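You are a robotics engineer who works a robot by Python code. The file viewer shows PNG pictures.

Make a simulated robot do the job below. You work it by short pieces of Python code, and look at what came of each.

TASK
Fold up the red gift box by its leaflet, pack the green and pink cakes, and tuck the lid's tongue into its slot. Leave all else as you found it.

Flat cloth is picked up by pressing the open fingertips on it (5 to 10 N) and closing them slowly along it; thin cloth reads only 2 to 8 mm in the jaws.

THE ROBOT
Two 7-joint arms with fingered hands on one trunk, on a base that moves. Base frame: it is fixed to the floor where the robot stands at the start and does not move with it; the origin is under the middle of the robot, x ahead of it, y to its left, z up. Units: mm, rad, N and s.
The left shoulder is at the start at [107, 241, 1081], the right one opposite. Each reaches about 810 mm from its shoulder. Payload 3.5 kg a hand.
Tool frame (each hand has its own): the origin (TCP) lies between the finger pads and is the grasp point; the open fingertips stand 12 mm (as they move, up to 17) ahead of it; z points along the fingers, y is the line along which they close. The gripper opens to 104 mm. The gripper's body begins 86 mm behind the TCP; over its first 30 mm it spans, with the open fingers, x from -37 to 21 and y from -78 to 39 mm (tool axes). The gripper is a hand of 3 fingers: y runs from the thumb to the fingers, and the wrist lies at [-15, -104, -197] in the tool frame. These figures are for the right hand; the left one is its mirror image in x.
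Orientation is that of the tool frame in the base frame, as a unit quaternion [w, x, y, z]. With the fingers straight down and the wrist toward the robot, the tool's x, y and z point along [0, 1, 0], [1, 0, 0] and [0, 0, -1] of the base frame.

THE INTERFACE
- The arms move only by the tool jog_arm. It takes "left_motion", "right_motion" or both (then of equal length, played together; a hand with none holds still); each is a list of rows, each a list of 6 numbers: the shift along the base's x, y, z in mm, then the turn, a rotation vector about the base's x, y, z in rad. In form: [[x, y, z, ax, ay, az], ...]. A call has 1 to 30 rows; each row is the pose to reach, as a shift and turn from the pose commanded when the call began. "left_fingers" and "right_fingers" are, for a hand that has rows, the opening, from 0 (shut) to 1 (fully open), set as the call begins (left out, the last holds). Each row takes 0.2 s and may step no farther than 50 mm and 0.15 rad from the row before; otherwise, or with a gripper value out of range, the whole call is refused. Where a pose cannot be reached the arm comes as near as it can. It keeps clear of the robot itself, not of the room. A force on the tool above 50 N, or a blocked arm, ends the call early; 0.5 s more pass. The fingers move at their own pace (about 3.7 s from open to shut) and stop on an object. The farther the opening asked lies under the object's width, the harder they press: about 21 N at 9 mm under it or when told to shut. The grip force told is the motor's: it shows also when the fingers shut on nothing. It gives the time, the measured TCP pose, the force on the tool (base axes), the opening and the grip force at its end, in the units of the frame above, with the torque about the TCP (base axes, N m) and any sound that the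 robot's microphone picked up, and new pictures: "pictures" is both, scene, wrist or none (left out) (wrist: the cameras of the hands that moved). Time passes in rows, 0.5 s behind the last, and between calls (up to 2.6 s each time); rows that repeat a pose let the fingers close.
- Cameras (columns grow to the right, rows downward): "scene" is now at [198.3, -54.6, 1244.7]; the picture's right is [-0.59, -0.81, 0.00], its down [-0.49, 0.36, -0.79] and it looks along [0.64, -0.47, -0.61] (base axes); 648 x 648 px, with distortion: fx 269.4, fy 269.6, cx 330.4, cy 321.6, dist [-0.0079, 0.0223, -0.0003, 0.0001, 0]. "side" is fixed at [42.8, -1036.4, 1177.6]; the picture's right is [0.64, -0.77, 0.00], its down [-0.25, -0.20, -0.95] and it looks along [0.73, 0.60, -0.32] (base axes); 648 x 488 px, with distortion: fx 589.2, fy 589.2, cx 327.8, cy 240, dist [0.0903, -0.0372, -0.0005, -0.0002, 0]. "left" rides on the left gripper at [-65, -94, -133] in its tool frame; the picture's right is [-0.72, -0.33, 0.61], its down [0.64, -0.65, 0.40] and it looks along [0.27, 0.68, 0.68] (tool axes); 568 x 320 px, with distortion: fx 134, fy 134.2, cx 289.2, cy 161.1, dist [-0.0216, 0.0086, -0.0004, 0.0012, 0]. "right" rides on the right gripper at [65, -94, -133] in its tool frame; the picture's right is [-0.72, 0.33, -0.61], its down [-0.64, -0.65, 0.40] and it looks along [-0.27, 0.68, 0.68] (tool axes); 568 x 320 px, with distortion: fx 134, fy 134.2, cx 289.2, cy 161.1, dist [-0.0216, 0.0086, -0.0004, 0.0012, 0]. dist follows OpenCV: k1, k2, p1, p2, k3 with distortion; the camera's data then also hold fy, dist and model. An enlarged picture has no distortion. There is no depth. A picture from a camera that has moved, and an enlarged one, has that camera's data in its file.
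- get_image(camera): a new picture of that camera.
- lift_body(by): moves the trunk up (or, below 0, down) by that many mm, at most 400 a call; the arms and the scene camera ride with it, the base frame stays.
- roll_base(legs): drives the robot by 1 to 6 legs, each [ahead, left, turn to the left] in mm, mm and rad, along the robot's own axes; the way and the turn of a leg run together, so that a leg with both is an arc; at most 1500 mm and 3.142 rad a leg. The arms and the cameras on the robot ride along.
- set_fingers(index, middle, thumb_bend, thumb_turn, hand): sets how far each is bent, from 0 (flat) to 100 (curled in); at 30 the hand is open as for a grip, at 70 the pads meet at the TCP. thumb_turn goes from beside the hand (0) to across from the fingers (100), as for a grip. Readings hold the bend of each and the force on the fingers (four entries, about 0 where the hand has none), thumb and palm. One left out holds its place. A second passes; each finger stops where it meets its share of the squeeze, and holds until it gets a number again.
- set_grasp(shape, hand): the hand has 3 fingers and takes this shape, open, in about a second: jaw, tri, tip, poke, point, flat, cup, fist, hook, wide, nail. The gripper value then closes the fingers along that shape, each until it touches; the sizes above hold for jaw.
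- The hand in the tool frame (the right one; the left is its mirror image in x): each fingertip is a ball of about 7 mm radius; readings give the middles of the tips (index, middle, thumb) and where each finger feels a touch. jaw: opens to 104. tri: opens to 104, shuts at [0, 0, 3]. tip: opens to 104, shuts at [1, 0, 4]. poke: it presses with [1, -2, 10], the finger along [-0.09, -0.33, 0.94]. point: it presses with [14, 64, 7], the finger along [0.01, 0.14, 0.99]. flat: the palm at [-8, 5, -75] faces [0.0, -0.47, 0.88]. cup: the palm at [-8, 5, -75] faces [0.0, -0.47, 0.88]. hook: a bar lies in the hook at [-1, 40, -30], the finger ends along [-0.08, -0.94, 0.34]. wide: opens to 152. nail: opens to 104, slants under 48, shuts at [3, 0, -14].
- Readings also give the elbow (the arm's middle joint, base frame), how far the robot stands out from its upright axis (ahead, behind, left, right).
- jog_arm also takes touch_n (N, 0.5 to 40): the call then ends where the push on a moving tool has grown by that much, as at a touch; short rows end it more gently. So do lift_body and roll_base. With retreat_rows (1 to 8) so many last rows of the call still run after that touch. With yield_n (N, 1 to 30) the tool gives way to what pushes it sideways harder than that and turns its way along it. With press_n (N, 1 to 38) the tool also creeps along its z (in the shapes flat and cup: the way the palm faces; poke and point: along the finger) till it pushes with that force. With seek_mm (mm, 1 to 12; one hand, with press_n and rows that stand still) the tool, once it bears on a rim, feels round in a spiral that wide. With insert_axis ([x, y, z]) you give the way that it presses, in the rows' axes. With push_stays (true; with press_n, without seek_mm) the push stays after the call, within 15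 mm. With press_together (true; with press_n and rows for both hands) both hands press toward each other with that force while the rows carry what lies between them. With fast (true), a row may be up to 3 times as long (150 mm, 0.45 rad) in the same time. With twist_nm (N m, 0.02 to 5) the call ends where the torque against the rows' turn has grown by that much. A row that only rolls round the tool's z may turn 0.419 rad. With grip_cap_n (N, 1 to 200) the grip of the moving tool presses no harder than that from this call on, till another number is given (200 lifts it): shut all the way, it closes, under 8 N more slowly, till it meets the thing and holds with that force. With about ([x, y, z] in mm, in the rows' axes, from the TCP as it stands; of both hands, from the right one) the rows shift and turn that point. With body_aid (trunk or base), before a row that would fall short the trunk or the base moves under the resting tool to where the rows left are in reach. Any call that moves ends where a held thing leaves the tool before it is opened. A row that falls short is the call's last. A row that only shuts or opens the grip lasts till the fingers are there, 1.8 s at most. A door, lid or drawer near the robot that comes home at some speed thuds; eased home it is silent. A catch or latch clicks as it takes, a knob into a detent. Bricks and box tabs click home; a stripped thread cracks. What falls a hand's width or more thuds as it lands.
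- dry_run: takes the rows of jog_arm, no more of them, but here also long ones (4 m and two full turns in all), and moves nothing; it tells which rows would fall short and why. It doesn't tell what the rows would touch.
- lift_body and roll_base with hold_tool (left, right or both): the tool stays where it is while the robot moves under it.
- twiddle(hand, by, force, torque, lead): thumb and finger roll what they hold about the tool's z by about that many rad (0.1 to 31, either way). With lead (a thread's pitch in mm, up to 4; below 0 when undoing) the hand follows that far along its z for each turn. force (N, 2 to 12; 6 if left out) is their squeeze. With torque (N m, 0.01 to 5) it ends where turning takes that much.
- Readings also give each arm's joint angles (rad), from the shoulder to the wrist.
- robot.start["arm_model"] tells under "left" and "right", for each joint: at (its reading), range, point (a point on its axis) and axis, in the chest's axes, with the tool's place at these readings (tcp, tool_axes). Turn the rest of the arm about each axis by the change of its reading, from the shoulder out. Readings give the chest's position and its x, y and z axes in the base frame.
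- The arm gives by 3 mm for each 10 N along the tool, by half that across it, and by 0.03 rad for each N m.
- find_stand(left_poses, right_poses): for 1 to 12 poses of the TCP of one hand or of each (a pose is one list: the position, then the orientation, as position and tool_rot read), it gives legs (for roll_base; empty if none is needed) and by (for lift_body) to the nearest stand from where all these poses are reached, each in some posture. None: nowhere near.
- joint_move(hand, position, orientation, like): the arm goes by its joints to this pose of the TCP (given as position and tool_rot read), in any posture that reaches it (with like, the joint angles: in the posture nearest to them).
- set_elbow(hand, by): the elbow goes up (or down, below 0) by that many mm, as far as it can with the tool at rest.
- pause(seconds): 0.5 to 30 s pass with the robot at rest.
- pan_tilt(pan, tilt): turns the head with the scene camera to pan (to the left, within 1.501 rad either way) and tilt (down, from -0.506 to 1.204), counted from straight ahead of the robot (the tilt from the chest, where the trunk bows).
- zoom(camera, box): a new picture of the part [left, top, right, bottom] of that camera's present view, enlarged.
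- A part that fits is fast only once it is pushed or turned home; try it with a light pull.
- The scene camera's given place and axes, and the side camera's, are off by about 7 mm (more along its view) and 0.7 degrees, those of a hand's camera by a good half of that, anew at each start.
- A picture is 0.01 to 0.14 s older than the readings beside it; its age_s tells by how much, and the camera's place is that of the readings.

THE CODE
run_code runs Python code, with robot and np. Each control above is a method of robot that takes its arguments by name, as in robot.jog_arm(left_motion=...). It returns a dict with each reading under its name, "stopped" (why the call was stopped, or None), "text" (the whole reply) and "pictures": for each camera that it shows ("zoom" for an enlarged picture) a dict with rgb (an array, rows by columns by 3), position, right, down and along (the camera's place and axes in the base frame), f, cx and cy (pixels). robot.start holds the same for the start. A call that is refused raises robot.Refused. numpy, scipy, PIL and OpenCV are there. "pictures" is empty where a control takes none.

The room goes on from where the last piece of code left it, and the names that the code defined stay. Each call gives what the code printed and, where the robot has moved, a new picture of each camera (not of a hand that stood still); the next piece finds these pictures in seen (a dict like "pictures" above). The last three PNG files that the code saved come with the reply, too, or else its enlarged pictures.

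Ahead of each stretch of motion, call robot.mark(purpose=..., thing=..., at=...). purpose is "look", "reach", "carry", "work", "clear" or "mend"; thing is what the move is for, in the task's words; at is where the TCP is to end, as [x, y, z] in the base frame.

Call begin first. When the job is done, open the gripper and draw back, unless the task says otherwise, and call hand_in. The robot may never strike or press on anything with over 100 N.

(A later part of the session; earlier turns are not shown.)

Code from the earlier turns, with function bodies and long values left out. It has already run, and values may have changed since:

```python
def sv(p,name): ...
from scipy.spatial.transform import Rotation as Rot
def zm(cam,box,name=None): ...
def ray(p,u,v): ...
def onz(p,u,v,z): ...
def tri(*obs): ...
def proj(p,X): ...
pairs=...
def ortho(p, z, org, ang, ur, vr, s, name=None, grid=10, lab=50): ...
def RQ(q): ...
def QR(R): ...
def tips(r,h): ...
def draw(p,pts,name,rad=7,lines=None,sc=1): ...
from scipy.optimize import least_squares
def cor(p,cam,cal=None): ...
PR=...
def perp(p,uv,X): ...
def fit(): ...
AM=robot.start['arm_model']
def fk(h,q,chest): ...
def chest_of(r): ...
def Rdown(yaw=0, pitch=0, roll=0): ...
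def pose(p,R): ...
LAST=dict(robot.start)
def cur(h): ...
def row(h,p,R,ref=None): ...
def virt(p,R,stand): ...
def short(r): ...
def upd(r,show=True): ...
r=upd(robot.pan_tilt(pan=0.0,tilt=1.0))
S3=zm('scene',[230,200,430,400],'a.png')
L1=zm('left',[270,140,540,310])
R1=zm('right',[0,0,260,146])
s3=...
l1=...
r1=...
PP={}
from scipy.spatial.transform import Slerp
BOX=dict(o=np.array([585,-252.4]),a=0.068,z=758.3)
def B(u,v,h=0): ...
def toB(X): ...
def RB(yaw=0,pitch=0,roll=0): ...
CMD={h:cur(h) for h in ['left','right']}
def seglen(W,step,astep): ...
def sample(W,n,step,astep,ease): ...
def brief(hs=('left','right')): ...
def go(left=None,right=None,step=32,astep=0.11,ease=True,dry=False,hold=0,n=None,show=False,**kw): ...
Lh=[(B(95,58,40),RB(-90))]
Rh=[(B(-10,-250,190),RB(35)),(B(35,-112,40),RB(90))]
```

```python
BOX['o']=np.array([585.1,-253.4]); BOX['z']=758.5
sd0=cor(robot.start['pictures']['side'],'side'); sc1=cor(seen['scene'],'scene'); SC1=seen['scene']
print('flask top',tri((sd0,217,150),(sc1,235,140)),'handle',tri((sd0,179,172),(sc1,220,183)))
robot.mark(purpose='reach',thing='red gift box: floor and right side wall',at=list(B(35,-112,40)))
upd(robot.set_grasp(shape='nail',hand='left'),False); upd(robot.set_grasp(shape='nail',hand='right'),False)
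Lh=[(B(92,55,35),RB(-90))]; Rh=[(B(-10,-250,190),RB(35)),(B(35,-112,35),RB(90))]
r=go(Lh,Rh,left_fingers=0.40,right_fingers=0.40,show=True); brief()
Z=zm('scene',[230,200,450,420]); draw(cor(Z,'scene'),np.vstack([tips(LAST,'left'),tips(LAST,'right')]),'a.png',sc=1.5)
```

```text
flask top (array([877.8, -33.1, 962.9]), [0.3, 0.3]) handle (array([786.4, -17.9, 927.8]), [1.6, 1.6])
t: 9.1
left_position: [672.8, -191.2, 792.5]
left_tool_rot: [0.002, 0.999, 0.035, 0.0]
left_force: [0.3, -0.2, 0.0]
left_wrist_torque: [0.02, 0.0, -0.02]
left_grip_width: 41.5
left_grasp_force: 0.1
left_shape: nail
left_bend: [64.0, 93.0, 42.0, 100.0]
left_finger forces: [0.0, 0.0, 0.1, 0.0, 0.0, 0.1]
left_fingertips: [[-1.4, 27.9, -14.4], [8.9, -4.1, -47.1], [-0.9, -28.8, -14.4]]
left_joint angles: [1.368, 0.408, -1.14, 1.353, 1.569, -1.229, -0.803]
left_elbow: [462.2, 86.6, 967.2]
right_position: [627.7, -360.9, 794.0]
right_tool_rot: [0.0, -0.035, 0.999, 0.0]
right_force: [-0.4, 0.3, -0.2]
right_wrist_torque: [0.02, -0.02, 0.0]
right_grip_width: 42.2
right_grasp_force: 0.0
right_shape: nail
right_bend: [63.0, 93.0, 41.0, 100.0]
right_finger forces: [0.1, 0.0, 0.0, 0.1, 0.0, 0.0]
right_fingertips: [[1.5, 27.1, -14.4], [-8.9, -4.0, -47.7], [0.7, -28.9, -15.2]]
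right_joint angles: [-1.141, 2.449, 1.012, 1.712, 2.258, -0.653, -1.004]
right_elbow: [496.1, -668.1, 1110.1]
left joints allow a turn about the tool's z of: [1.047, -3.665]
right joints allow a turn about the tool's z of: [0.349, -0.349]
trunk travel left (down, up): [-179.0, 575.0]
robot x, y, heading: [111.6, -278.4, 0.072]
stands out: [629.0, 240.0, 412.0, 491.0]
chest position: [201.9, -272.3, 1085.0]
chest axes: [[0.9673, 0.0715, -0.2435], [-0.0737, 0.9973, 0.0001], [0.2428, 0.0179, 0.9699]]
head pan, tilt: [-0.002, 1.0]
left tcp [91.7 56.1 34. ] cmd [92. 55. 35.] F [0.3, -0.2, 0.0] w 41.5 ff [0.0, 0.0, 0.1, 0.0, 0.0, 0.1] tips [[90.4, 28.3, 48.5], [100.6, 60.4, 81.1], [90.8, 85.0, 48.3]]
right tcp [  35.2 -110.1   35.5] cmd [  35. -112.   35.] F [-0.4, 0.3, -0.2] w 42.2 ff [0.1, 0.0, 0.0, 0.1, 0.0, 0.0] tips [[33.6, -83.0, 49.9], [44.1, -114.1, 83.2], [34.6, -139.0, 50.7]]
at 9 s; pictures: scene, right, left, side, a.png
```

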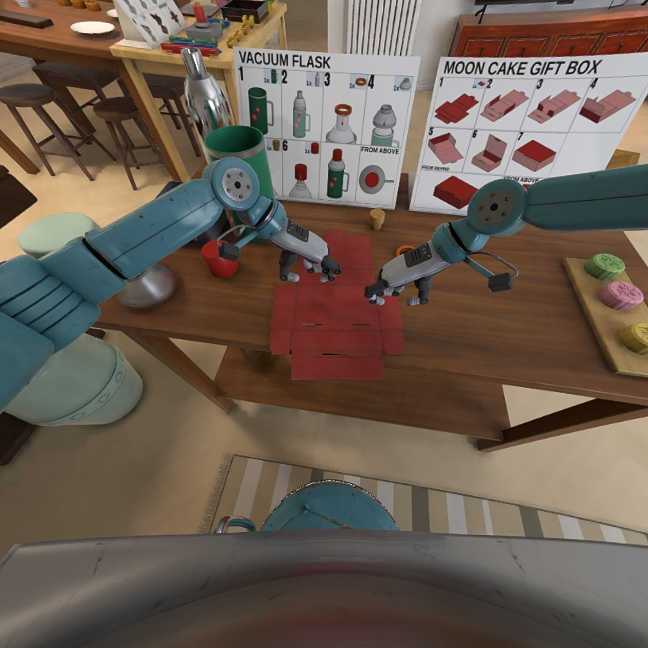

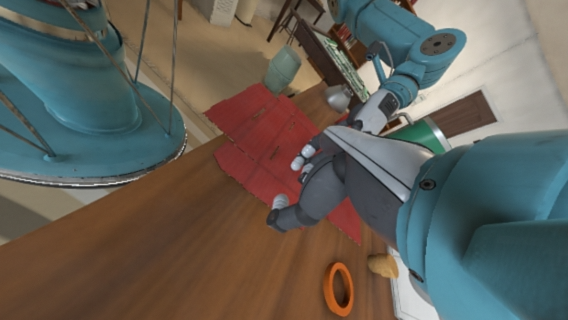

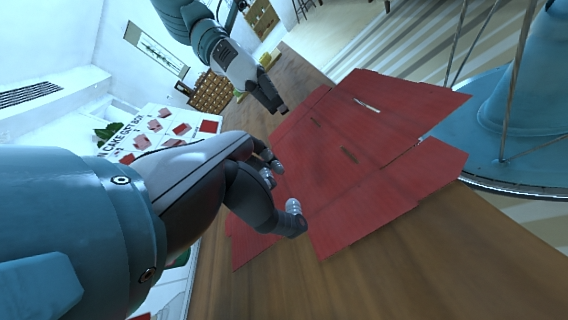

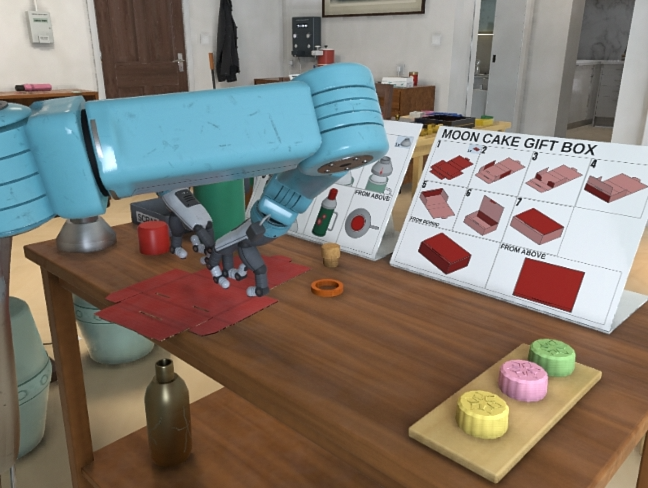

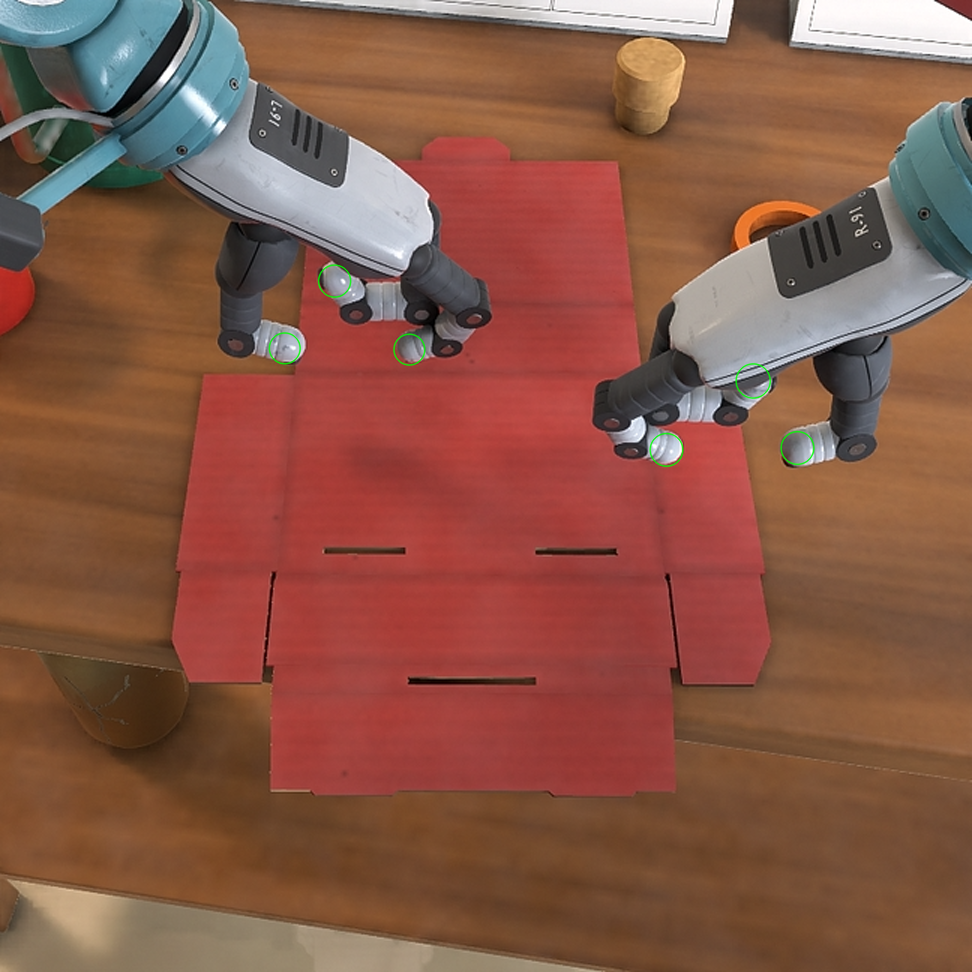

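```python
def zat(cam,X,w,name=None,sc=1,pts=None,lines=None):
    p=robot.get_image(camera=cam)['pictures'][cam]; H,W=p['rgb'].shape[:2]
    u,v=proj(cor(p,cam),X)[0]; h=w*H/W
    l=float(np.clip(u-w/2,0,W-w)); t=float(np.clip(v-h/2,0,H-h))
    z=zm(cam,[l,t,l+w,t+h]); zc=cor(z,cam); zc['raw']=z
    if name: draw(zc,pts,name,sc=sc,lines=lines)
    return zc
TT=np.vstack([tips(LAST,'left'),tips(LAST,'right')])
Za=zat('side',TT[5]+[0,20,10],108,'a.png',2,TT)
Zb=zat('scene',TT[5]+[0,20,10],108,'b.png',1.5,TT)
Zc=zat('right',TT[5],95,'c.png',2,TT)
```

```text
at 9 s; pictures: a.png, b.png, c.png
```

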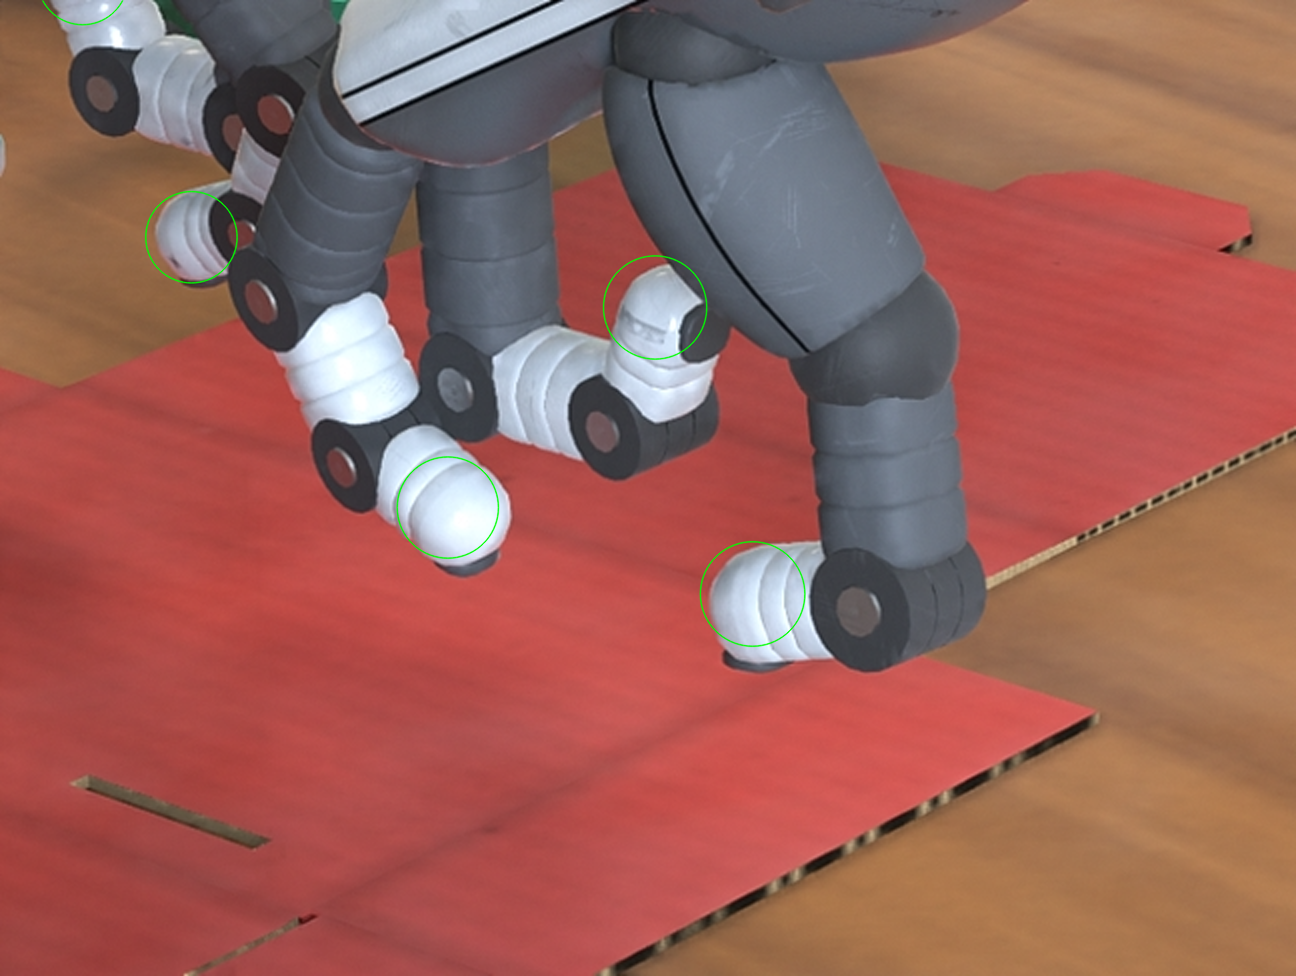

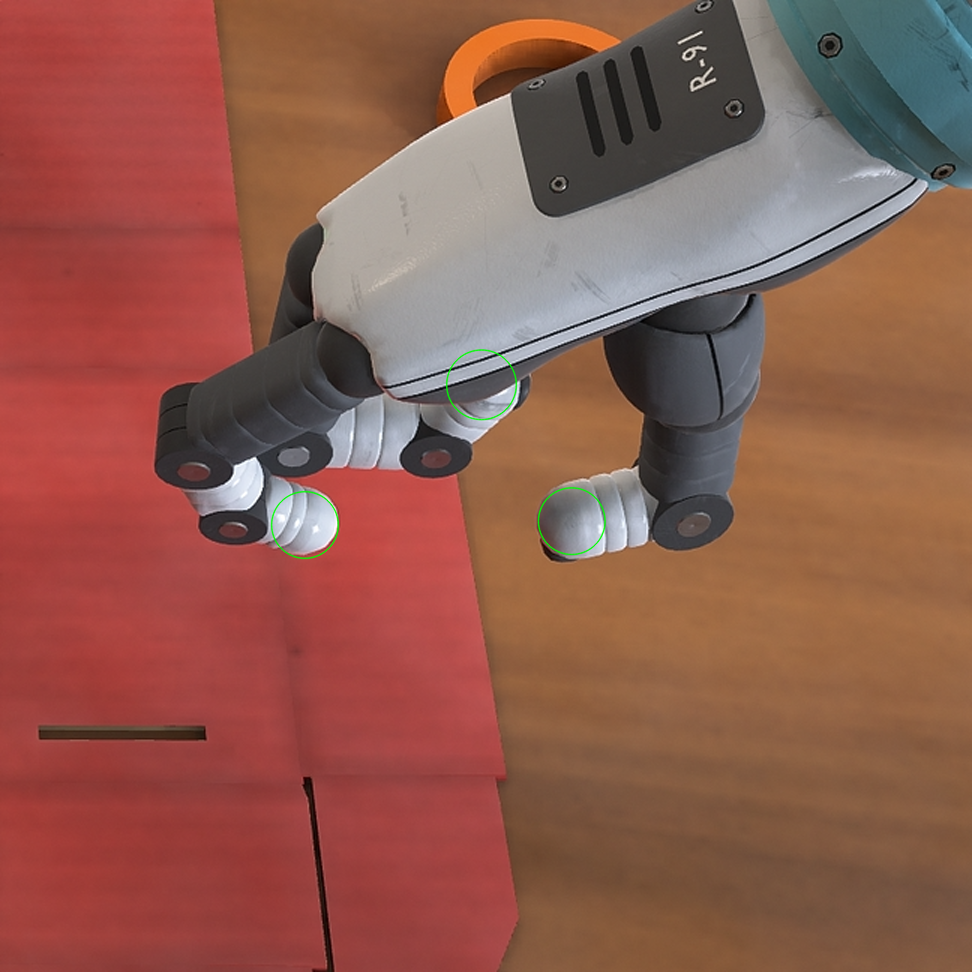

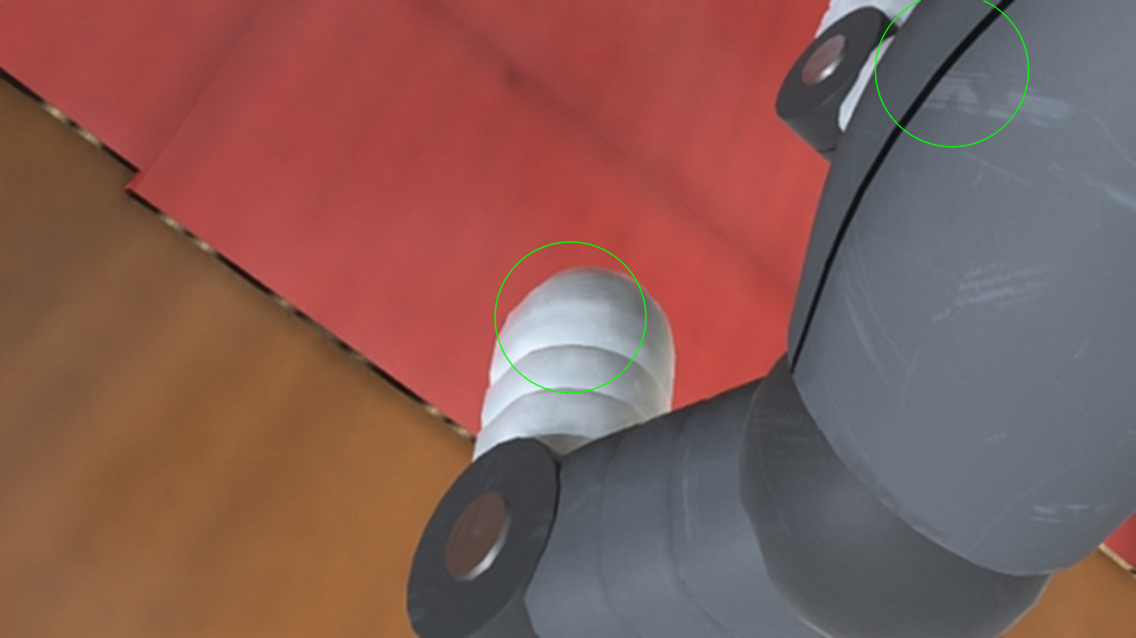

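```python
def un(uv,sc): return tuple((np.array(uv)+.5)/sc-.5)
p,R=cur('right')
for k,(a,b) in {'thIP':((858,612),(693,524)),'iDIP':((341,466),(233,530)),'iPIP':((260,301),(194,471)),'mPIP':((455,389),(293,456)),'mDIP':((601,433),(436,458)),'thball':((768,602),(577,520)),'iball':((460,511),(306,522))}.items():
    X,e=tri((Za,*un(a,2)),(Zb,*un(b,1.5))); print(k,R.inv().apply(X-p),e)
def chk(h,W):
    print(short(robot.dry_run(**{h+'_motion':[row(h,p,R,CMD[h]) for p,R in W]})))
chk('right',[(B(35,-114,-5),RB(90)),(B(35,-50,20),RB(90)),(B(35,-40,60),RB(90)),(B(60,-20,-4),RB(90)),(B(0,-80,60),RB(90)),(B(-35,-80,5),RB(90)),(B(25,-40,5),RB(45)),(B(25,-40,60),RB(45)),(B(-90,0,20),RB(0)),(B(-80,0,-15),RB(0)),(B(40,0,70),RB(0)),(B(6,0,20),RB(0))])
Zd=zat('left',TT[5],95,'a.png',2,TT)
Ze=zat('side',TT[2],108,'b.png',2,TT)
```

```text
thIP [  5.2 -52.1 -20.1] [0.2, 0.2]
iDIP [  5.9  43.  -18.2] [0.0, 0.0]
iPIP [  8.5  54.1 -41.1] [0.1, 0.1]
mPIP [ -5.2  31.2 -28.9] [0.1, 0.1]
mDIP [ -4.    2.1 -29.7] [0.3, 0.3]
thball [ -0.5 -30.6 -14. ] [0.0, 0.0]
iball [ -0.1  26.4 -13.3] [0.1, 0.1]
right hand would fall short: row 2, 3, 4, 5, 7, 8, 9, 10, 11, 12 (row 2: joint 1, 2 at its end (1 is at the shoulder); short by 32.0 mm and 0.0 rad; another posture of the arm reaches the last pose
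at 9 s; pictures: scene, side, a.png, b.png
```

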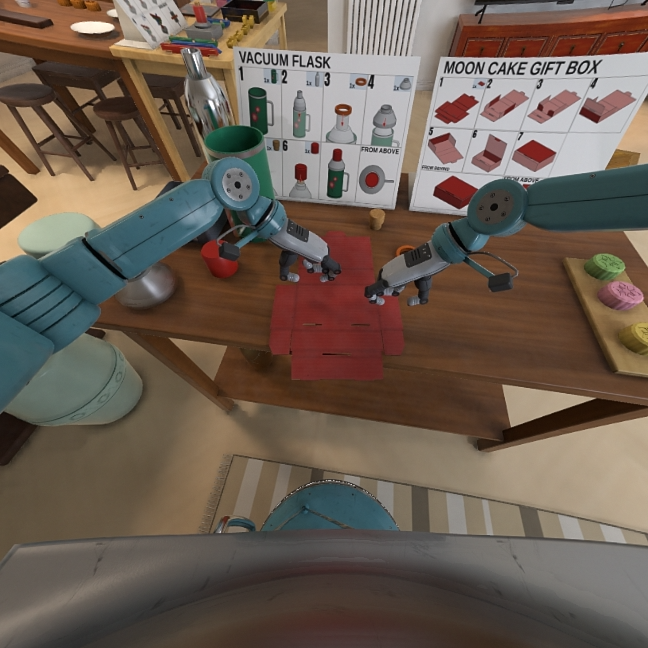

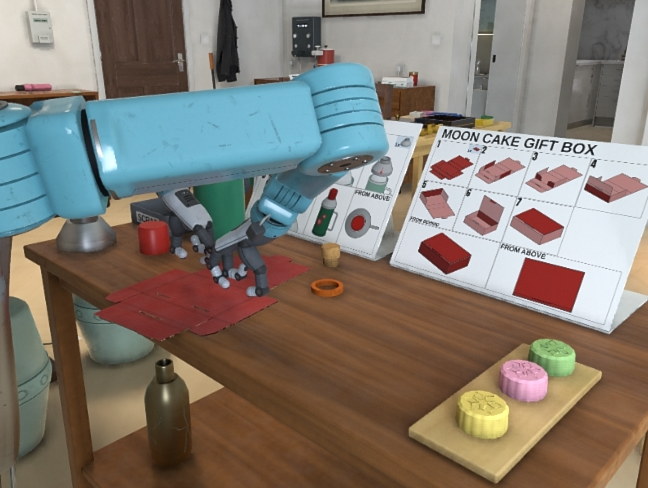

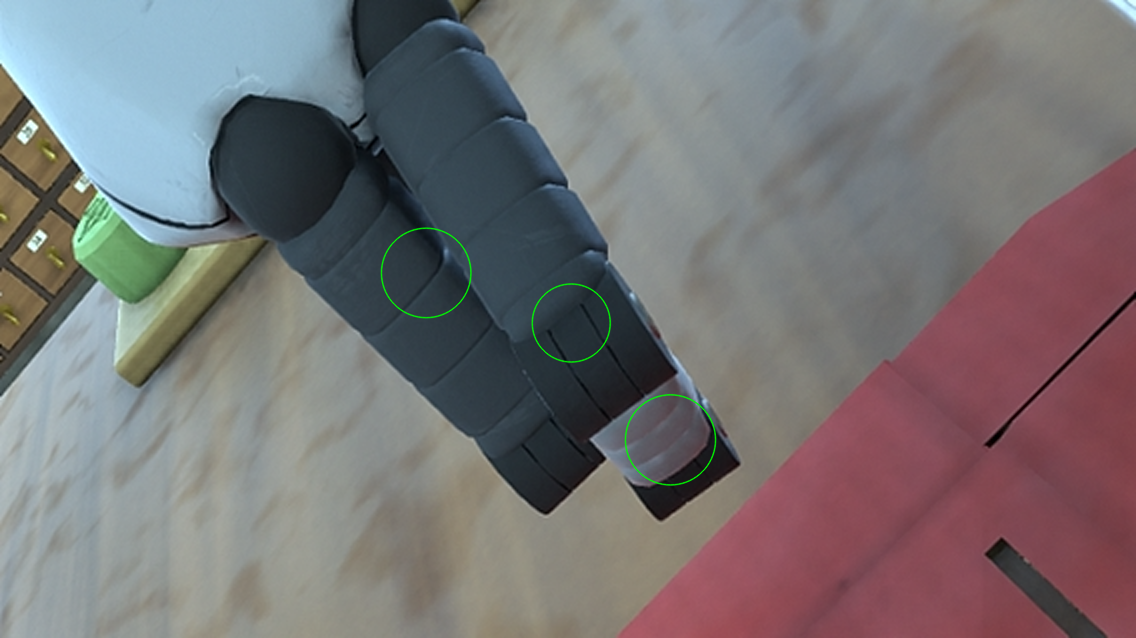

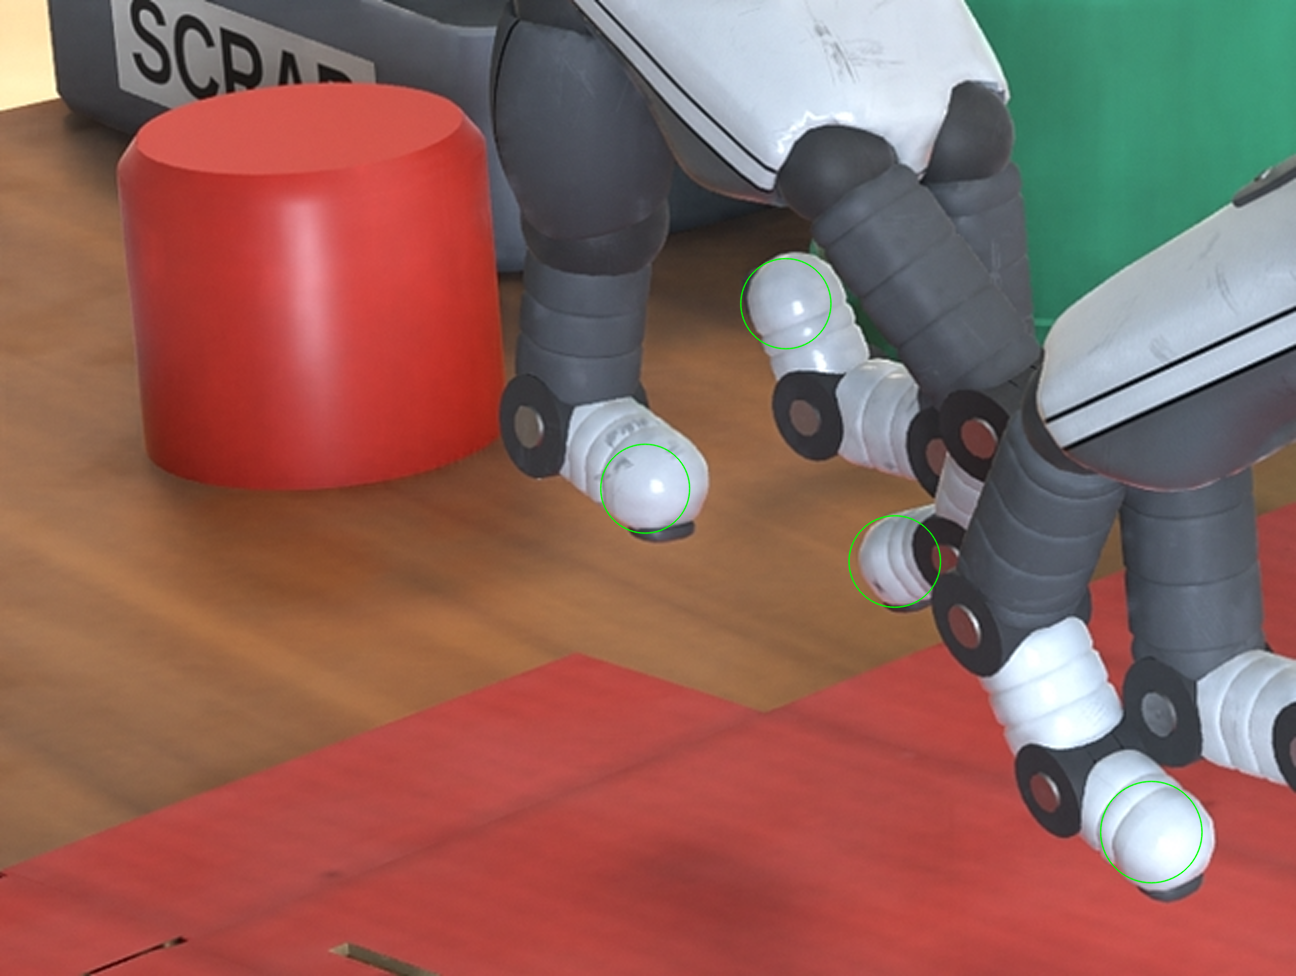

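```python
def ik(h,p,R,like,w=2.0):
    ch=chest_of(LAST); rg=np.array(AM[h]['range'])
    def res(q):
        pp,RR,_=fk(h,q,ch); return np.r_[pp-p,300*(Rot.from_matrix(RR)*R.inv()).as_rotvec(),w*(q-like)]
    s=least_squares(res,np.clip(like,rg[:,0]+1e-3,rg[:,1]-1e-3),bounds=(rg[:,0],rg[:,1])); return s.x,np.linalg.norm(s.fun[:6])
q0=np.array(LAST['right_joint angles']); qn=np.array([1.2,0.55,-1.1,1.6,1.6,-1.15,-0.85])
q1,e=ik('right',B(35,-125,75),RB(90),qn); print(np.round(q1,2).tolist(),e)
for ps,Rs in [(cur('right')),(B(10,-240,120),RB(80)),(B(-10,-300,130),RB(75))]:
    qs,e=ik('right',ps,Rs,q0); print('start',ps,np.round(qs,2).tolist(),e)
    for t in np.linspace(0,1,9):
        p,R,pts=fk('right',qs+(q1-qs)*t,chest_of(LAST)); print('  ',p,'elbow',pts[3],'wrist',pts[5],'z',np.round(R[:,2],2).tolist())
```

```text
[1.31, 0.75, -1.04, 1.75, 1.65, -1.3, -0.71] 0.0068594460468351486
start [ 627.7 -360.9  794. ] [-1.14, 2.45, 1.01, 1.72, 2.26, -0.65, -1.0] 0.00021076183876369853
   [ 627.7 -360.9  794. ] elbow [ 497.5 -665.8 1110.8] wrist [ 650.1 -464.   991.2] z [0.0, -0.0, -1.0]
   [ 671.7 -508.7  832.5] elbow [ 443. -721. 1157.] wrist [ 654.7 -576.3 1045. ] z [0.08, -0.18, -0.98]
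   [ 665.1 -627.4  861.6] elbow [ 377.4 -766.1 1166.2] wrist [ 626.7 -675.8 1076.5] z [0.07, -0.26, -0.96]
   [ 633.6 -694.5  858.6] elbow [ 320.9 -796.5 1138.4] wrist [ 587.8 -745.4 1071.5] z [0.02, -0.22, -0.98]
   [ 608.3 -699.9  829. ] elbow [ 291.  -809.2 1084.4] wrist [ 564.1 -772.2 1035.9] z [-0.03, -0.1, -0.99]
   [ 604.6 -649.5  797.2] elbow [ 297.1 -802.6 1023.1] wrist [ 570.6 -751.2  993.4] z [-0.06, 0.03, -1.0]
   [ 616.5 -561.9  786.1] elbow [ 337.6 -777.3  975.2] wrist [ 602.1 -686.2  971.4] z [-0.09, 0.12, -0.99]
   [ 627.7 -462.7  801.6] elbow [ 400.3 -736.1  957.6] wrist [ 637.1 -589.7  985.4] z [-0.08, 0.11, -0.99]
   [ 628.5 -375.7  833.5] elbow [ 466.5 -682.9  978.2] wrist [ 650.7 -478.9 1030.7] z [0.0, -0.0, -1.0]
start [ 611.4 -492.2  878.5] [-0.88, 2.0, 1.0, 1.89, 2.21, -0.91, -0.93] 0.013860429108452607
   [ 611.4 -492.2  878.5] elbow [ 397.2 -764.3 1129.7] wrist [ 615.3 -597.6 1075.7] z [0.0, -0.0, -1.0]
   [ 615.8 -574.5  883.7] elbow [ 348.5 -788.8 1130. ] wrist [ 596.5 -666.6 1086.5] z [0.02, -0.06, -1.0]
   [ 605.7 -628.2  875.4] elbow [ 308.4 -804.4 1106.8] wrist [ 573.2 -719.  1077.2] z [0.01, -0.05, -1.0]
   [ 594.9 -645.3  853.4] elbow [ 286.3 -809.7 1066.8] wrist [ 558.2 -745.8 1049.8] z [-0.01, 0.01, -1.0]
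   [ 593.3 -625.1  827.1] elbow [ 287.8 -803.7 1020.3] wrist [ 560.6 -741.7 1015.1] z [-0.04, 0.1, -0.99]
   [ 601.7 -574.5  808.5] elbow [ 313.3 -786.6  979.3] wrist [ 581.3 -706.6  987.8] z [-0.06, 0.17, -0.98]
   [ 614.  -506.2  804.9] elbow [ 357.9 -759.5  954.5] wrist [ 611.9 -644.9  980.3] z [-0.08, 0.18, -0.98]
   [ 623.4 -435.3  815.3] elbow [ 412.7 -724.1  953.2] wrist [ 639.  -565.4  996.5] z [-0.07, 0.13, -0.99]
   [ 628.5 -375.7  833.5] elbow [ 466.5 -682.9  978.2] wrist [ 650.7 -478.9 1030.7] z [0.0, -0.0, -1.0]
start [ 595.5 -553.4  888.5] [-0.87, 1.78, 1.07, 1.92, 2.14, -1.05, -0.93] 0.019422378179226502
   [ 595.5 -553.4  888.5] elbow [ 345.6 -793.1 1106.6] wrist [ 590.3 -658.7 1085.7] z [0.0, -0.0, -1.0]
   [ 591.8 -608.8  882.7] elbow [ 308.6 -805.2 1096. ] wrist [ 570.6 -707.7 1082.2] z [0.0, -0.02, -1.0]
   [ 583.6 -638.   866.2] elbow [ 282.7 -810.3 1068.1] wrist [ 553.7 -740.6 1062.7] z [-0.01, 0.01, -1.0]
   [ 580.1 -636.7  842.5] elbow [ 274.5 -807.4 1029.9] wrist [ 548.5 -750.7 1032.2] z [-0.03, 0.08, -1.0]
   [ 585.5 -606.1  819.9] elbow [ 286.7 -796.1  990.3] wrist [ 559.5 -734.7 1001. ] z [-0.05, 0.16, -0.99]
   [ 597.9 -553.3  807. ] elbow [ 318.2 -776.8  958.7] wrist [ 584.4 -693.4  980.7] z [-0.08, 0.2, -0.98]
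   [ 611.4 -489.1  807.1] elbow [ 364.2 -750.4  943.4] wrist [ 614.9 -631.5  979.5] z [-0.09, 0.2, -0.98]
   [ 621.4 -426.1  817.7] elbow [ 416.6 -718.5  949.4] wrist [ 639.8 -556.9  998.2] z [-0.07, 0.13, -0.99]
   [ 628.5 -375.7  833.5] elbow [ 466.5 -682.9  978.2] wrist [ 650.7 -478.9 1030.7] z [0.0, -0.0, -1.0]
at 9 s; pictures: none, as the robot has not moved
```

```python
robot.mark(purpose='mend',thing='right arm posture, to reach the side wall',at=list(B(35,-122,85)))
go(right=[(B(-10,-290,145),RB(78))])
r=upd(robot.joint_move(hand='right',position=[float(a) for a in B(35,-122,85)],orientation=QR(RB(90)),like=[1.3,0.6,-1.1,1.7,1.6,-1.25,-0.78]))
CMD['right']=(B(35,-122,85),RB(90)); brief()
chk('right',[(B(35,-114,-5),RB(90)),(B(35,-50,20),RB(90)),(B(35,-40,60),RB(90)),(B(60,-20,-4),RB(90)),(B(0,-80,60),RB(90)),(B(-35,-80,5),RB(90)),(B(25,-40,5),RB(45)),(B(25,-40,60),RB(45)),(B(-90,0,20),RB(0)),(B(-80,0,-15),RB(0)),(B(40,0,70),RB(0)),(B(6,0,20),RB(0))])
```

```text
t 10.9 stopped: None ["right joints allow a turn about the tool's z of: [3.316, -2.618]"]
left tcp [92.  56.2 33.9] cmd [92. 55. 35.] F [0.8, 0.5, 1.0] w 41.5 ff [0.0, 0.1, 0.0, 0.0, 0.0, 0.0] tips [[90.7, 28.3, 48.4], [100.9, 60.5, 81.0], [91.1, 85.0, 48.2]]
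right tcp [  -9.4 -288.9  147.7] cmd [ -10. -290.  145.] F [-0.6, 0.1, -0.1] w 42.2 ff [0.1, 0.0, 0.0, 0.0, 0.0, 0.1] tips [[-5.2, -262.1, 162.2], [-1.7, -294.8, 195.4], [-16.1, -317.1, 162.8]]
t: 14.8
left_position: [673.0, -191.3, 792.8]
left_tool_rot: [0.002, 0.999, 0.035, 0.0]
left_force: [-0.3, -0.5, 0.1]
left_wrist_torque: [0.0, -0.01, 0.0]
left_grip_width: 41.5
left_grasp_force: 0.1
left_shape: nail
left_bend: [64.0, 93.0, 42.0, 100.0]
left_finger forces: [0.1, 0.0, 0.0, 0.0, 0.0, 0.0]
left_fingertips: [[-1.4, 27.9, -14.4], [8.9, -4.1, -47.1], [-0.9, -28.8, -14.4]]
left_joint angles: [1.381, 0.414, -1.159, 1.354, 1.583, -1.216, -0.799]
left_elbow: [462.1, 86.5, 970.1]
right_position: [628.6, -372.8, 843.5]
right_tool_rot: [-0.001, -0.034, 0.999, 0.001]
right_force: [-0.4, 0.5, 0.3]
right_wrist_torque: [0.03, 0.01, 0.0]
right_grip_width: 42.2
right_grasp_force: 0.1
right_shape: nail
right_bend: [63.0, 93.0, 41.0, 100.0]
right_finger forces: [0.0, 0.0, 0.1, 0.0, 0.1, 0.1]
right_fingertips: [[1.5, 27.1, -14.4], [-8.9, -4.0, -47.7], [0.7, -28.9, -15.2]]
right_joint angles: [1.311, 0.742, -1.002, 1.758, 1.651, -1.326, -0.695]
right_elbow: [468.4, -678.8, 976.8]
trunk travel left (down, up): [-179.0, 575.0]
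robot x, y, heading: [111.6, -278.3, 0.072]
stands out: [629.0, 240.0, 413.0, 503.0]
chest position: [202.2, -272.2, 1084.6]
chest axes: [[0.9671, 0.0715, -0.2441], [-0.0737, 0.9973, 0.0], [0.2434, 0.018, 0.9698]]
head pan, tilt: [-0.002, 1.0]
left tcp [91.9 56.  34.3] cmd [92. 55. 35.] F [-0.3, -0.5, 0.1] w 41.5 ff [0.1, 0.0, 0.0, 0.0, 0.0, 0.0] tips [[90.6, 28.1, 48.8], [100.8, 60.3, 81.4], [91.0, 84.8, 48.6]]
right tcp [  35.3 -122.1   85. ] cmd [  35. -122.   85.] F [-0.4, 0.5, 0.3] w 42.2 ff [0.0, 0.0, 0.1, 0.0, 0.1, 0.1] tips [[33.8, -95.0, 99.5], [44.3, -126.2, 132.7], [34.6, -151.0, 100.1]]
every row is in reach
at 15 s; pictures: scene, right, side
```

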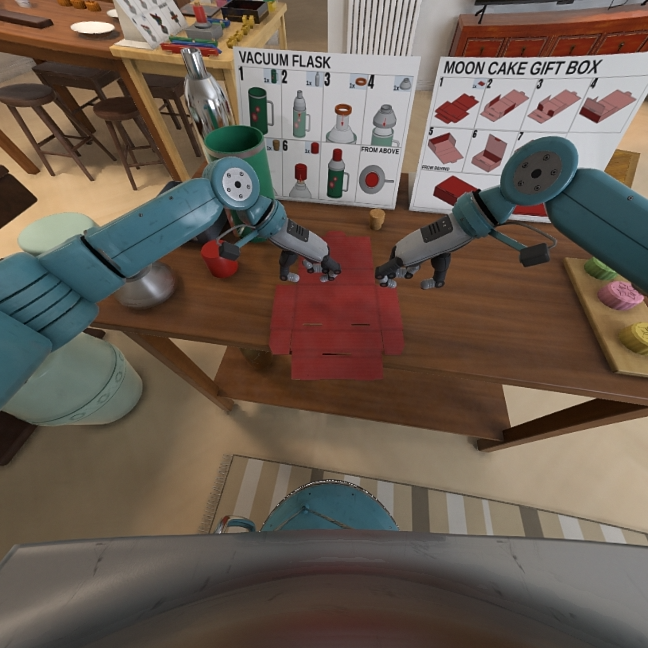

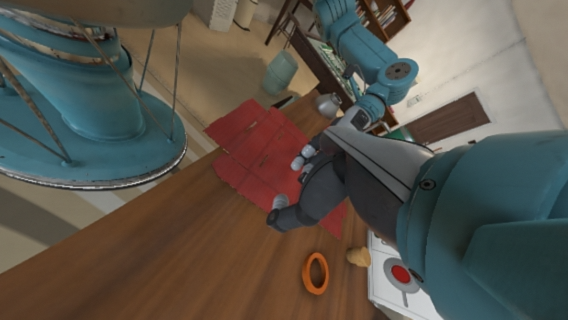

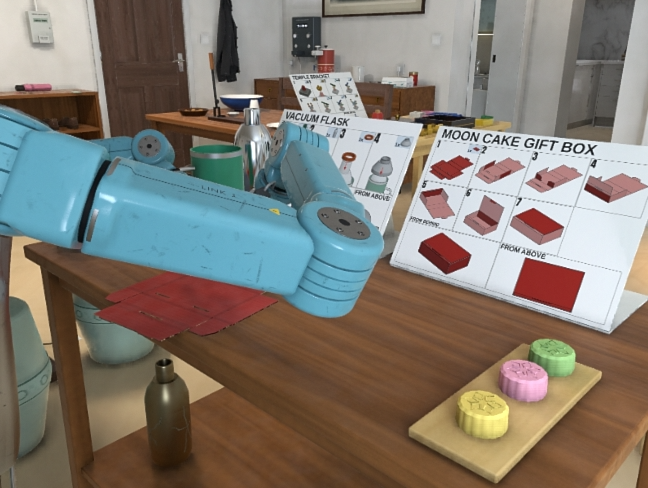

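```python
def at(h,i,X,R,tip=None):
    t=np.array(LAST[h+'_fingertips'][i] if tip is None else tip,float); return (np.array(X)-R.apply(t),R)
TH={'right':np.array([0.7,-28.9,-15.2]),'left':np.array([-0.9,-28.8,-14.4])}
def th(h,u,v,z,R): return at(h,2,B(u,v,z),R,TH[h])
robot.mark(purpose='reach',thing='red gift box: floor and right side wall',at=list(th('right',35,-143,10,RB(90,4))[0]))
go(left=[(B(92,50,3),RB(-90))],right=[th('right',35,-143,16,RB(90,4))],step=18)
robot.mark(purpose='work',thing='red gift box: hold the floor down',at=list(B(92,50,-3)))
r=go(left=[CMD['left']],n=6,press_n=10,push_stays=True,show=True); brief()
```

```text
t 16.3 stopped: None ["left joints allow a turn about the tool's z of: [0.873, -3.491]", "right joints allow a turn about the tool's z of: [3.316, -2.443]"]
left tcp [94.9 50.6  2.2] cmd [92. 50.  3.] F [-0.2, -0.3, 0.3] w 41.5 ff [0.0, 0.0, 0.0, 0.0, 0.1, 0.1] tips [[93.5, 22.7, 16.7], [103.8, 54.9, 49.3], [93.9, 79.4, 16.5]]
right tcp [  34.2 -113.1    2.2] cmd [  35.7 -113.1    2.9] F [0.0, -0.1, 0.9] w 42.2 ff [0.0, 0.1, 0.0, 0.0, 0.0, 0.0] tips [[32.7, -87.0, 18.4], [43.2, -120.3, 49.5], [33.5, -143.0, 15.4]]
t: 18.0
left_position: [675.9, -196.9, 755.5]
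left_tool_rot: [0.004, 0.999, 0.034, 0.001]
left_force: [-2.4, 2.0, 9.6]
left_mean force: [-0.82, 1.78, 7.09]
left_still pressing with: 10
left_wrist_torque: [0.0, 0.01, -0.01]
left_grip_width: 41.2
left_grasp_force: 0.1
left_shape: nail
left_bend: [65.0, 93.0, 42.0, 100.0]
left_finger forces: [5.4, 0.0, 0.1, 0.0, 4.7, 0.0]
left_fingertips: [[-1.2, 26.7, -13.5], [8.9, -4.1, -47.1], [-0.6, -28.7, -14.7]]
left_touch: [[-4.9, 23.1, -7.7], -, [2.8, -25.7, -6.9]]
left_joint angles: [1.321, 0.374, -1.169, 1.276, 1.553, -1.166, -0.871]
left_elbow: [458.6, 72.9, 953.0]
right_position: [627.8, -365.1, 761.1]
right_tool_rot: [-0.002, -0.034, 0.999, 0.034]
right_force: [0.6, -0.5, -0.3]
right_mean force: [0.09, -0.16, 0.13]
right_wrist_torque: [0.0, -0.02, 0.01]
right_grip_width: 42.2
right_grasp_force: 0.2
right_shape: nail
right_bend: [63.0, 93.0, 41.0, 100.0]
right_finger forces: [0.0, 0.0, 0.1, 0.0, 0.1, 0.0]
right_fingertips: [[1.5, 27.1, -14.4], [-8.9, -4.0, -47.7], [0.7, -28.9, -15.2]]
right_joint angles: [1.129, 0.719, -1.019, 1.669, 1.606, -1.168, -0.867]
right_elbow: [450.1, -674.6, 937.7]
left joints allow a turn about the tool's z of: [0.873, -3.491]
trunk travel left (down, up): [-179.0, 575.0]
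robot x, y, heading: [111.6, -278.4, 0.072]
stands out: [630.0, 240.0, 402.0, 497.0]
chest position: [201.0, -270.7, 1085.8]
chest axes: [[0.9673, 0.0715, -0.2433], [-0.0737, 0.9973, -0.0001], [0.2426, 0.018, 0.97]]
head pan, tilt: [-0.002, 1.0]
left tcp [94.4 50.2 -3. ] cmd [94.4 50.2 -3. ] F [-2.4, 2.0, 9.6] w 41.2 ff [5.4, 0.0, 0.1, 0.0, 4.7, 0.0] tips [[93.2, 23.6, 10.7], [103.2, 54.7, 44.1], [93.8, 79.0, 11.5]]
right tcp [  35.  -114.3    2.6] cmd [  35.7 -113.1    2.9] F [0.6, -0.5, -0.3] w 42.2 ff [0.0, 0.0, 0.1, 0.0, 0.1, 0.0] tips [[33.5, -88.3, 18.8], [44.0, -121.6, 49.9], [34.3, -144.2, 15.8]]
at 18 s; pictures: scene, right, left, side
```

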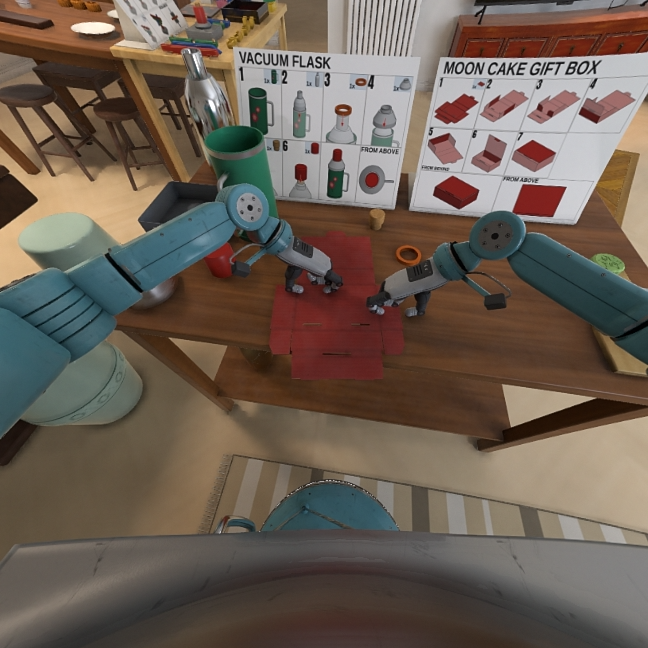

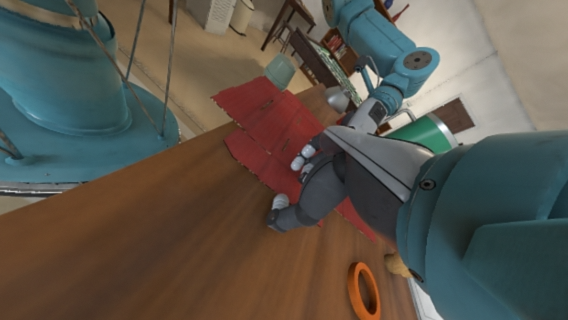

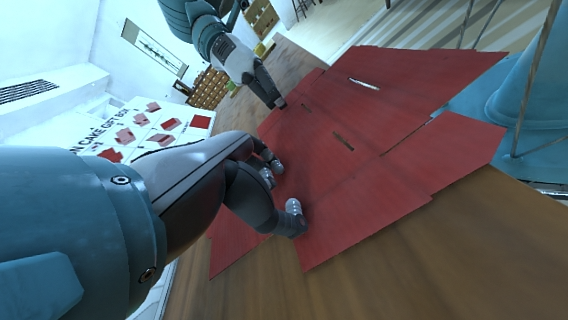

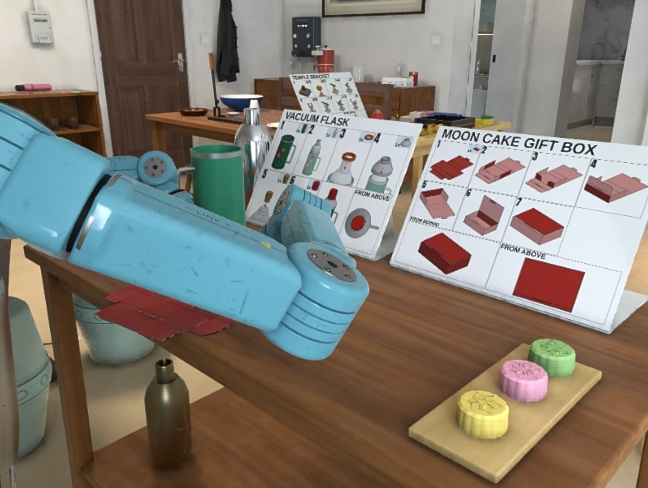

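```python
def brief(hs=('left','right')):
    for h in hs:
        r=LAST; p,R=cur(h)
        print(h,'tcp',toB(p),'cmd',toB(CMD[h][0]),'F',r[h+'_force'],'mF',r.get(h+'_mean force'),'w',r[h+'_grip_width'],'ff',r[h+'_finger forces'],'tips',toB(tips(r,h)).round(1).tolist(), 'press',r.get(h+'_still pressing with'))
        t=r.get(h+'_touch')
        if t is not None:
            if isinstance(t,str): t=eval(t.replace('-,','None,').replace('-]','None]'))
            print('   touch',t,[toB(p+R.apply(a)).round(1).tolist() if (a is not None and not isinstance(a,str)) else None for a in t])
def upd(r,show=True):
    LAST.clear(); LAST.update({k:v for k,v in r.items() if k not in('pictures',)})
    if show: print(r['text'])
    return r
robot.mark(purpose='work',thing='red gift box: fold up the right side wall',at=list(th('right',35,-133,10,RB(90,3))[0]))
p,R=CMD['right']; dv=B(0,1,0)-B(0,0,0)
rows=[[0,0,-2,0,0,0],[0,0,-4,0,0,0],[0,0,-4,0,0,0],[0,0,-4,0,0,0]]+[list(dv*d+[0,0,-4])+[0,0,0] for d in (2,4,6,7.5,9,10,11,11,11)]
r=upd(robot.jog_arm(right_motion=[[float(a) for a in x] for x in rows],press_n=3),False); CMD['right']=cur('right'); print(r['stopped']); brief()
Z=zat('right',tips(LAST,'right')[2],110,'a.png',2); Z=zat('scene',tips(LAST,'right')[2],108,'b.png',1.5)
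```

```text
None
left tcp [94.6 50.2 -2.8] cmd [94.4 50.2 -3. ] F [-1.6, 3.4, 9.8] mF [-1.11, 3.51, 9.51] w 42.9 ff [8.5, 0.1, 0.1, 0.0, 0.9, 0.1] tips [[92.8, 21.2, 11.1], [103.3, 54.7, 44.3], [93.9, 79.0, 11.7]] press 10
   touch [[-4.7, 25.6, -7.1], None, [2.4, -24.6, -7.4]] [[89.9, 24.6, 4.5], None, [97.0, 74.8, 4.4]]
right tcp [  33.6 -106.4   -3.8] cmd [  33.6 -106.4   -3.8] F [0.5, -6.6, 3.2] mF [-0.04, -6.53, 3.21] w 42.2 ff [0.1, 0.0, 0.1, 0.0, 7.8, 0.0] tips [[32.2, -80.3, 12.4], [42.4, -113.6, 43.6], [32.7, -137.5, 9.2]] press None
   touch [None, None, [-1.3, -26.1, -6.8]] [None, None, [34.8, -132.9, 1.3]]
at 21 s; pictures: scene, right, side, a.png, b.png
```

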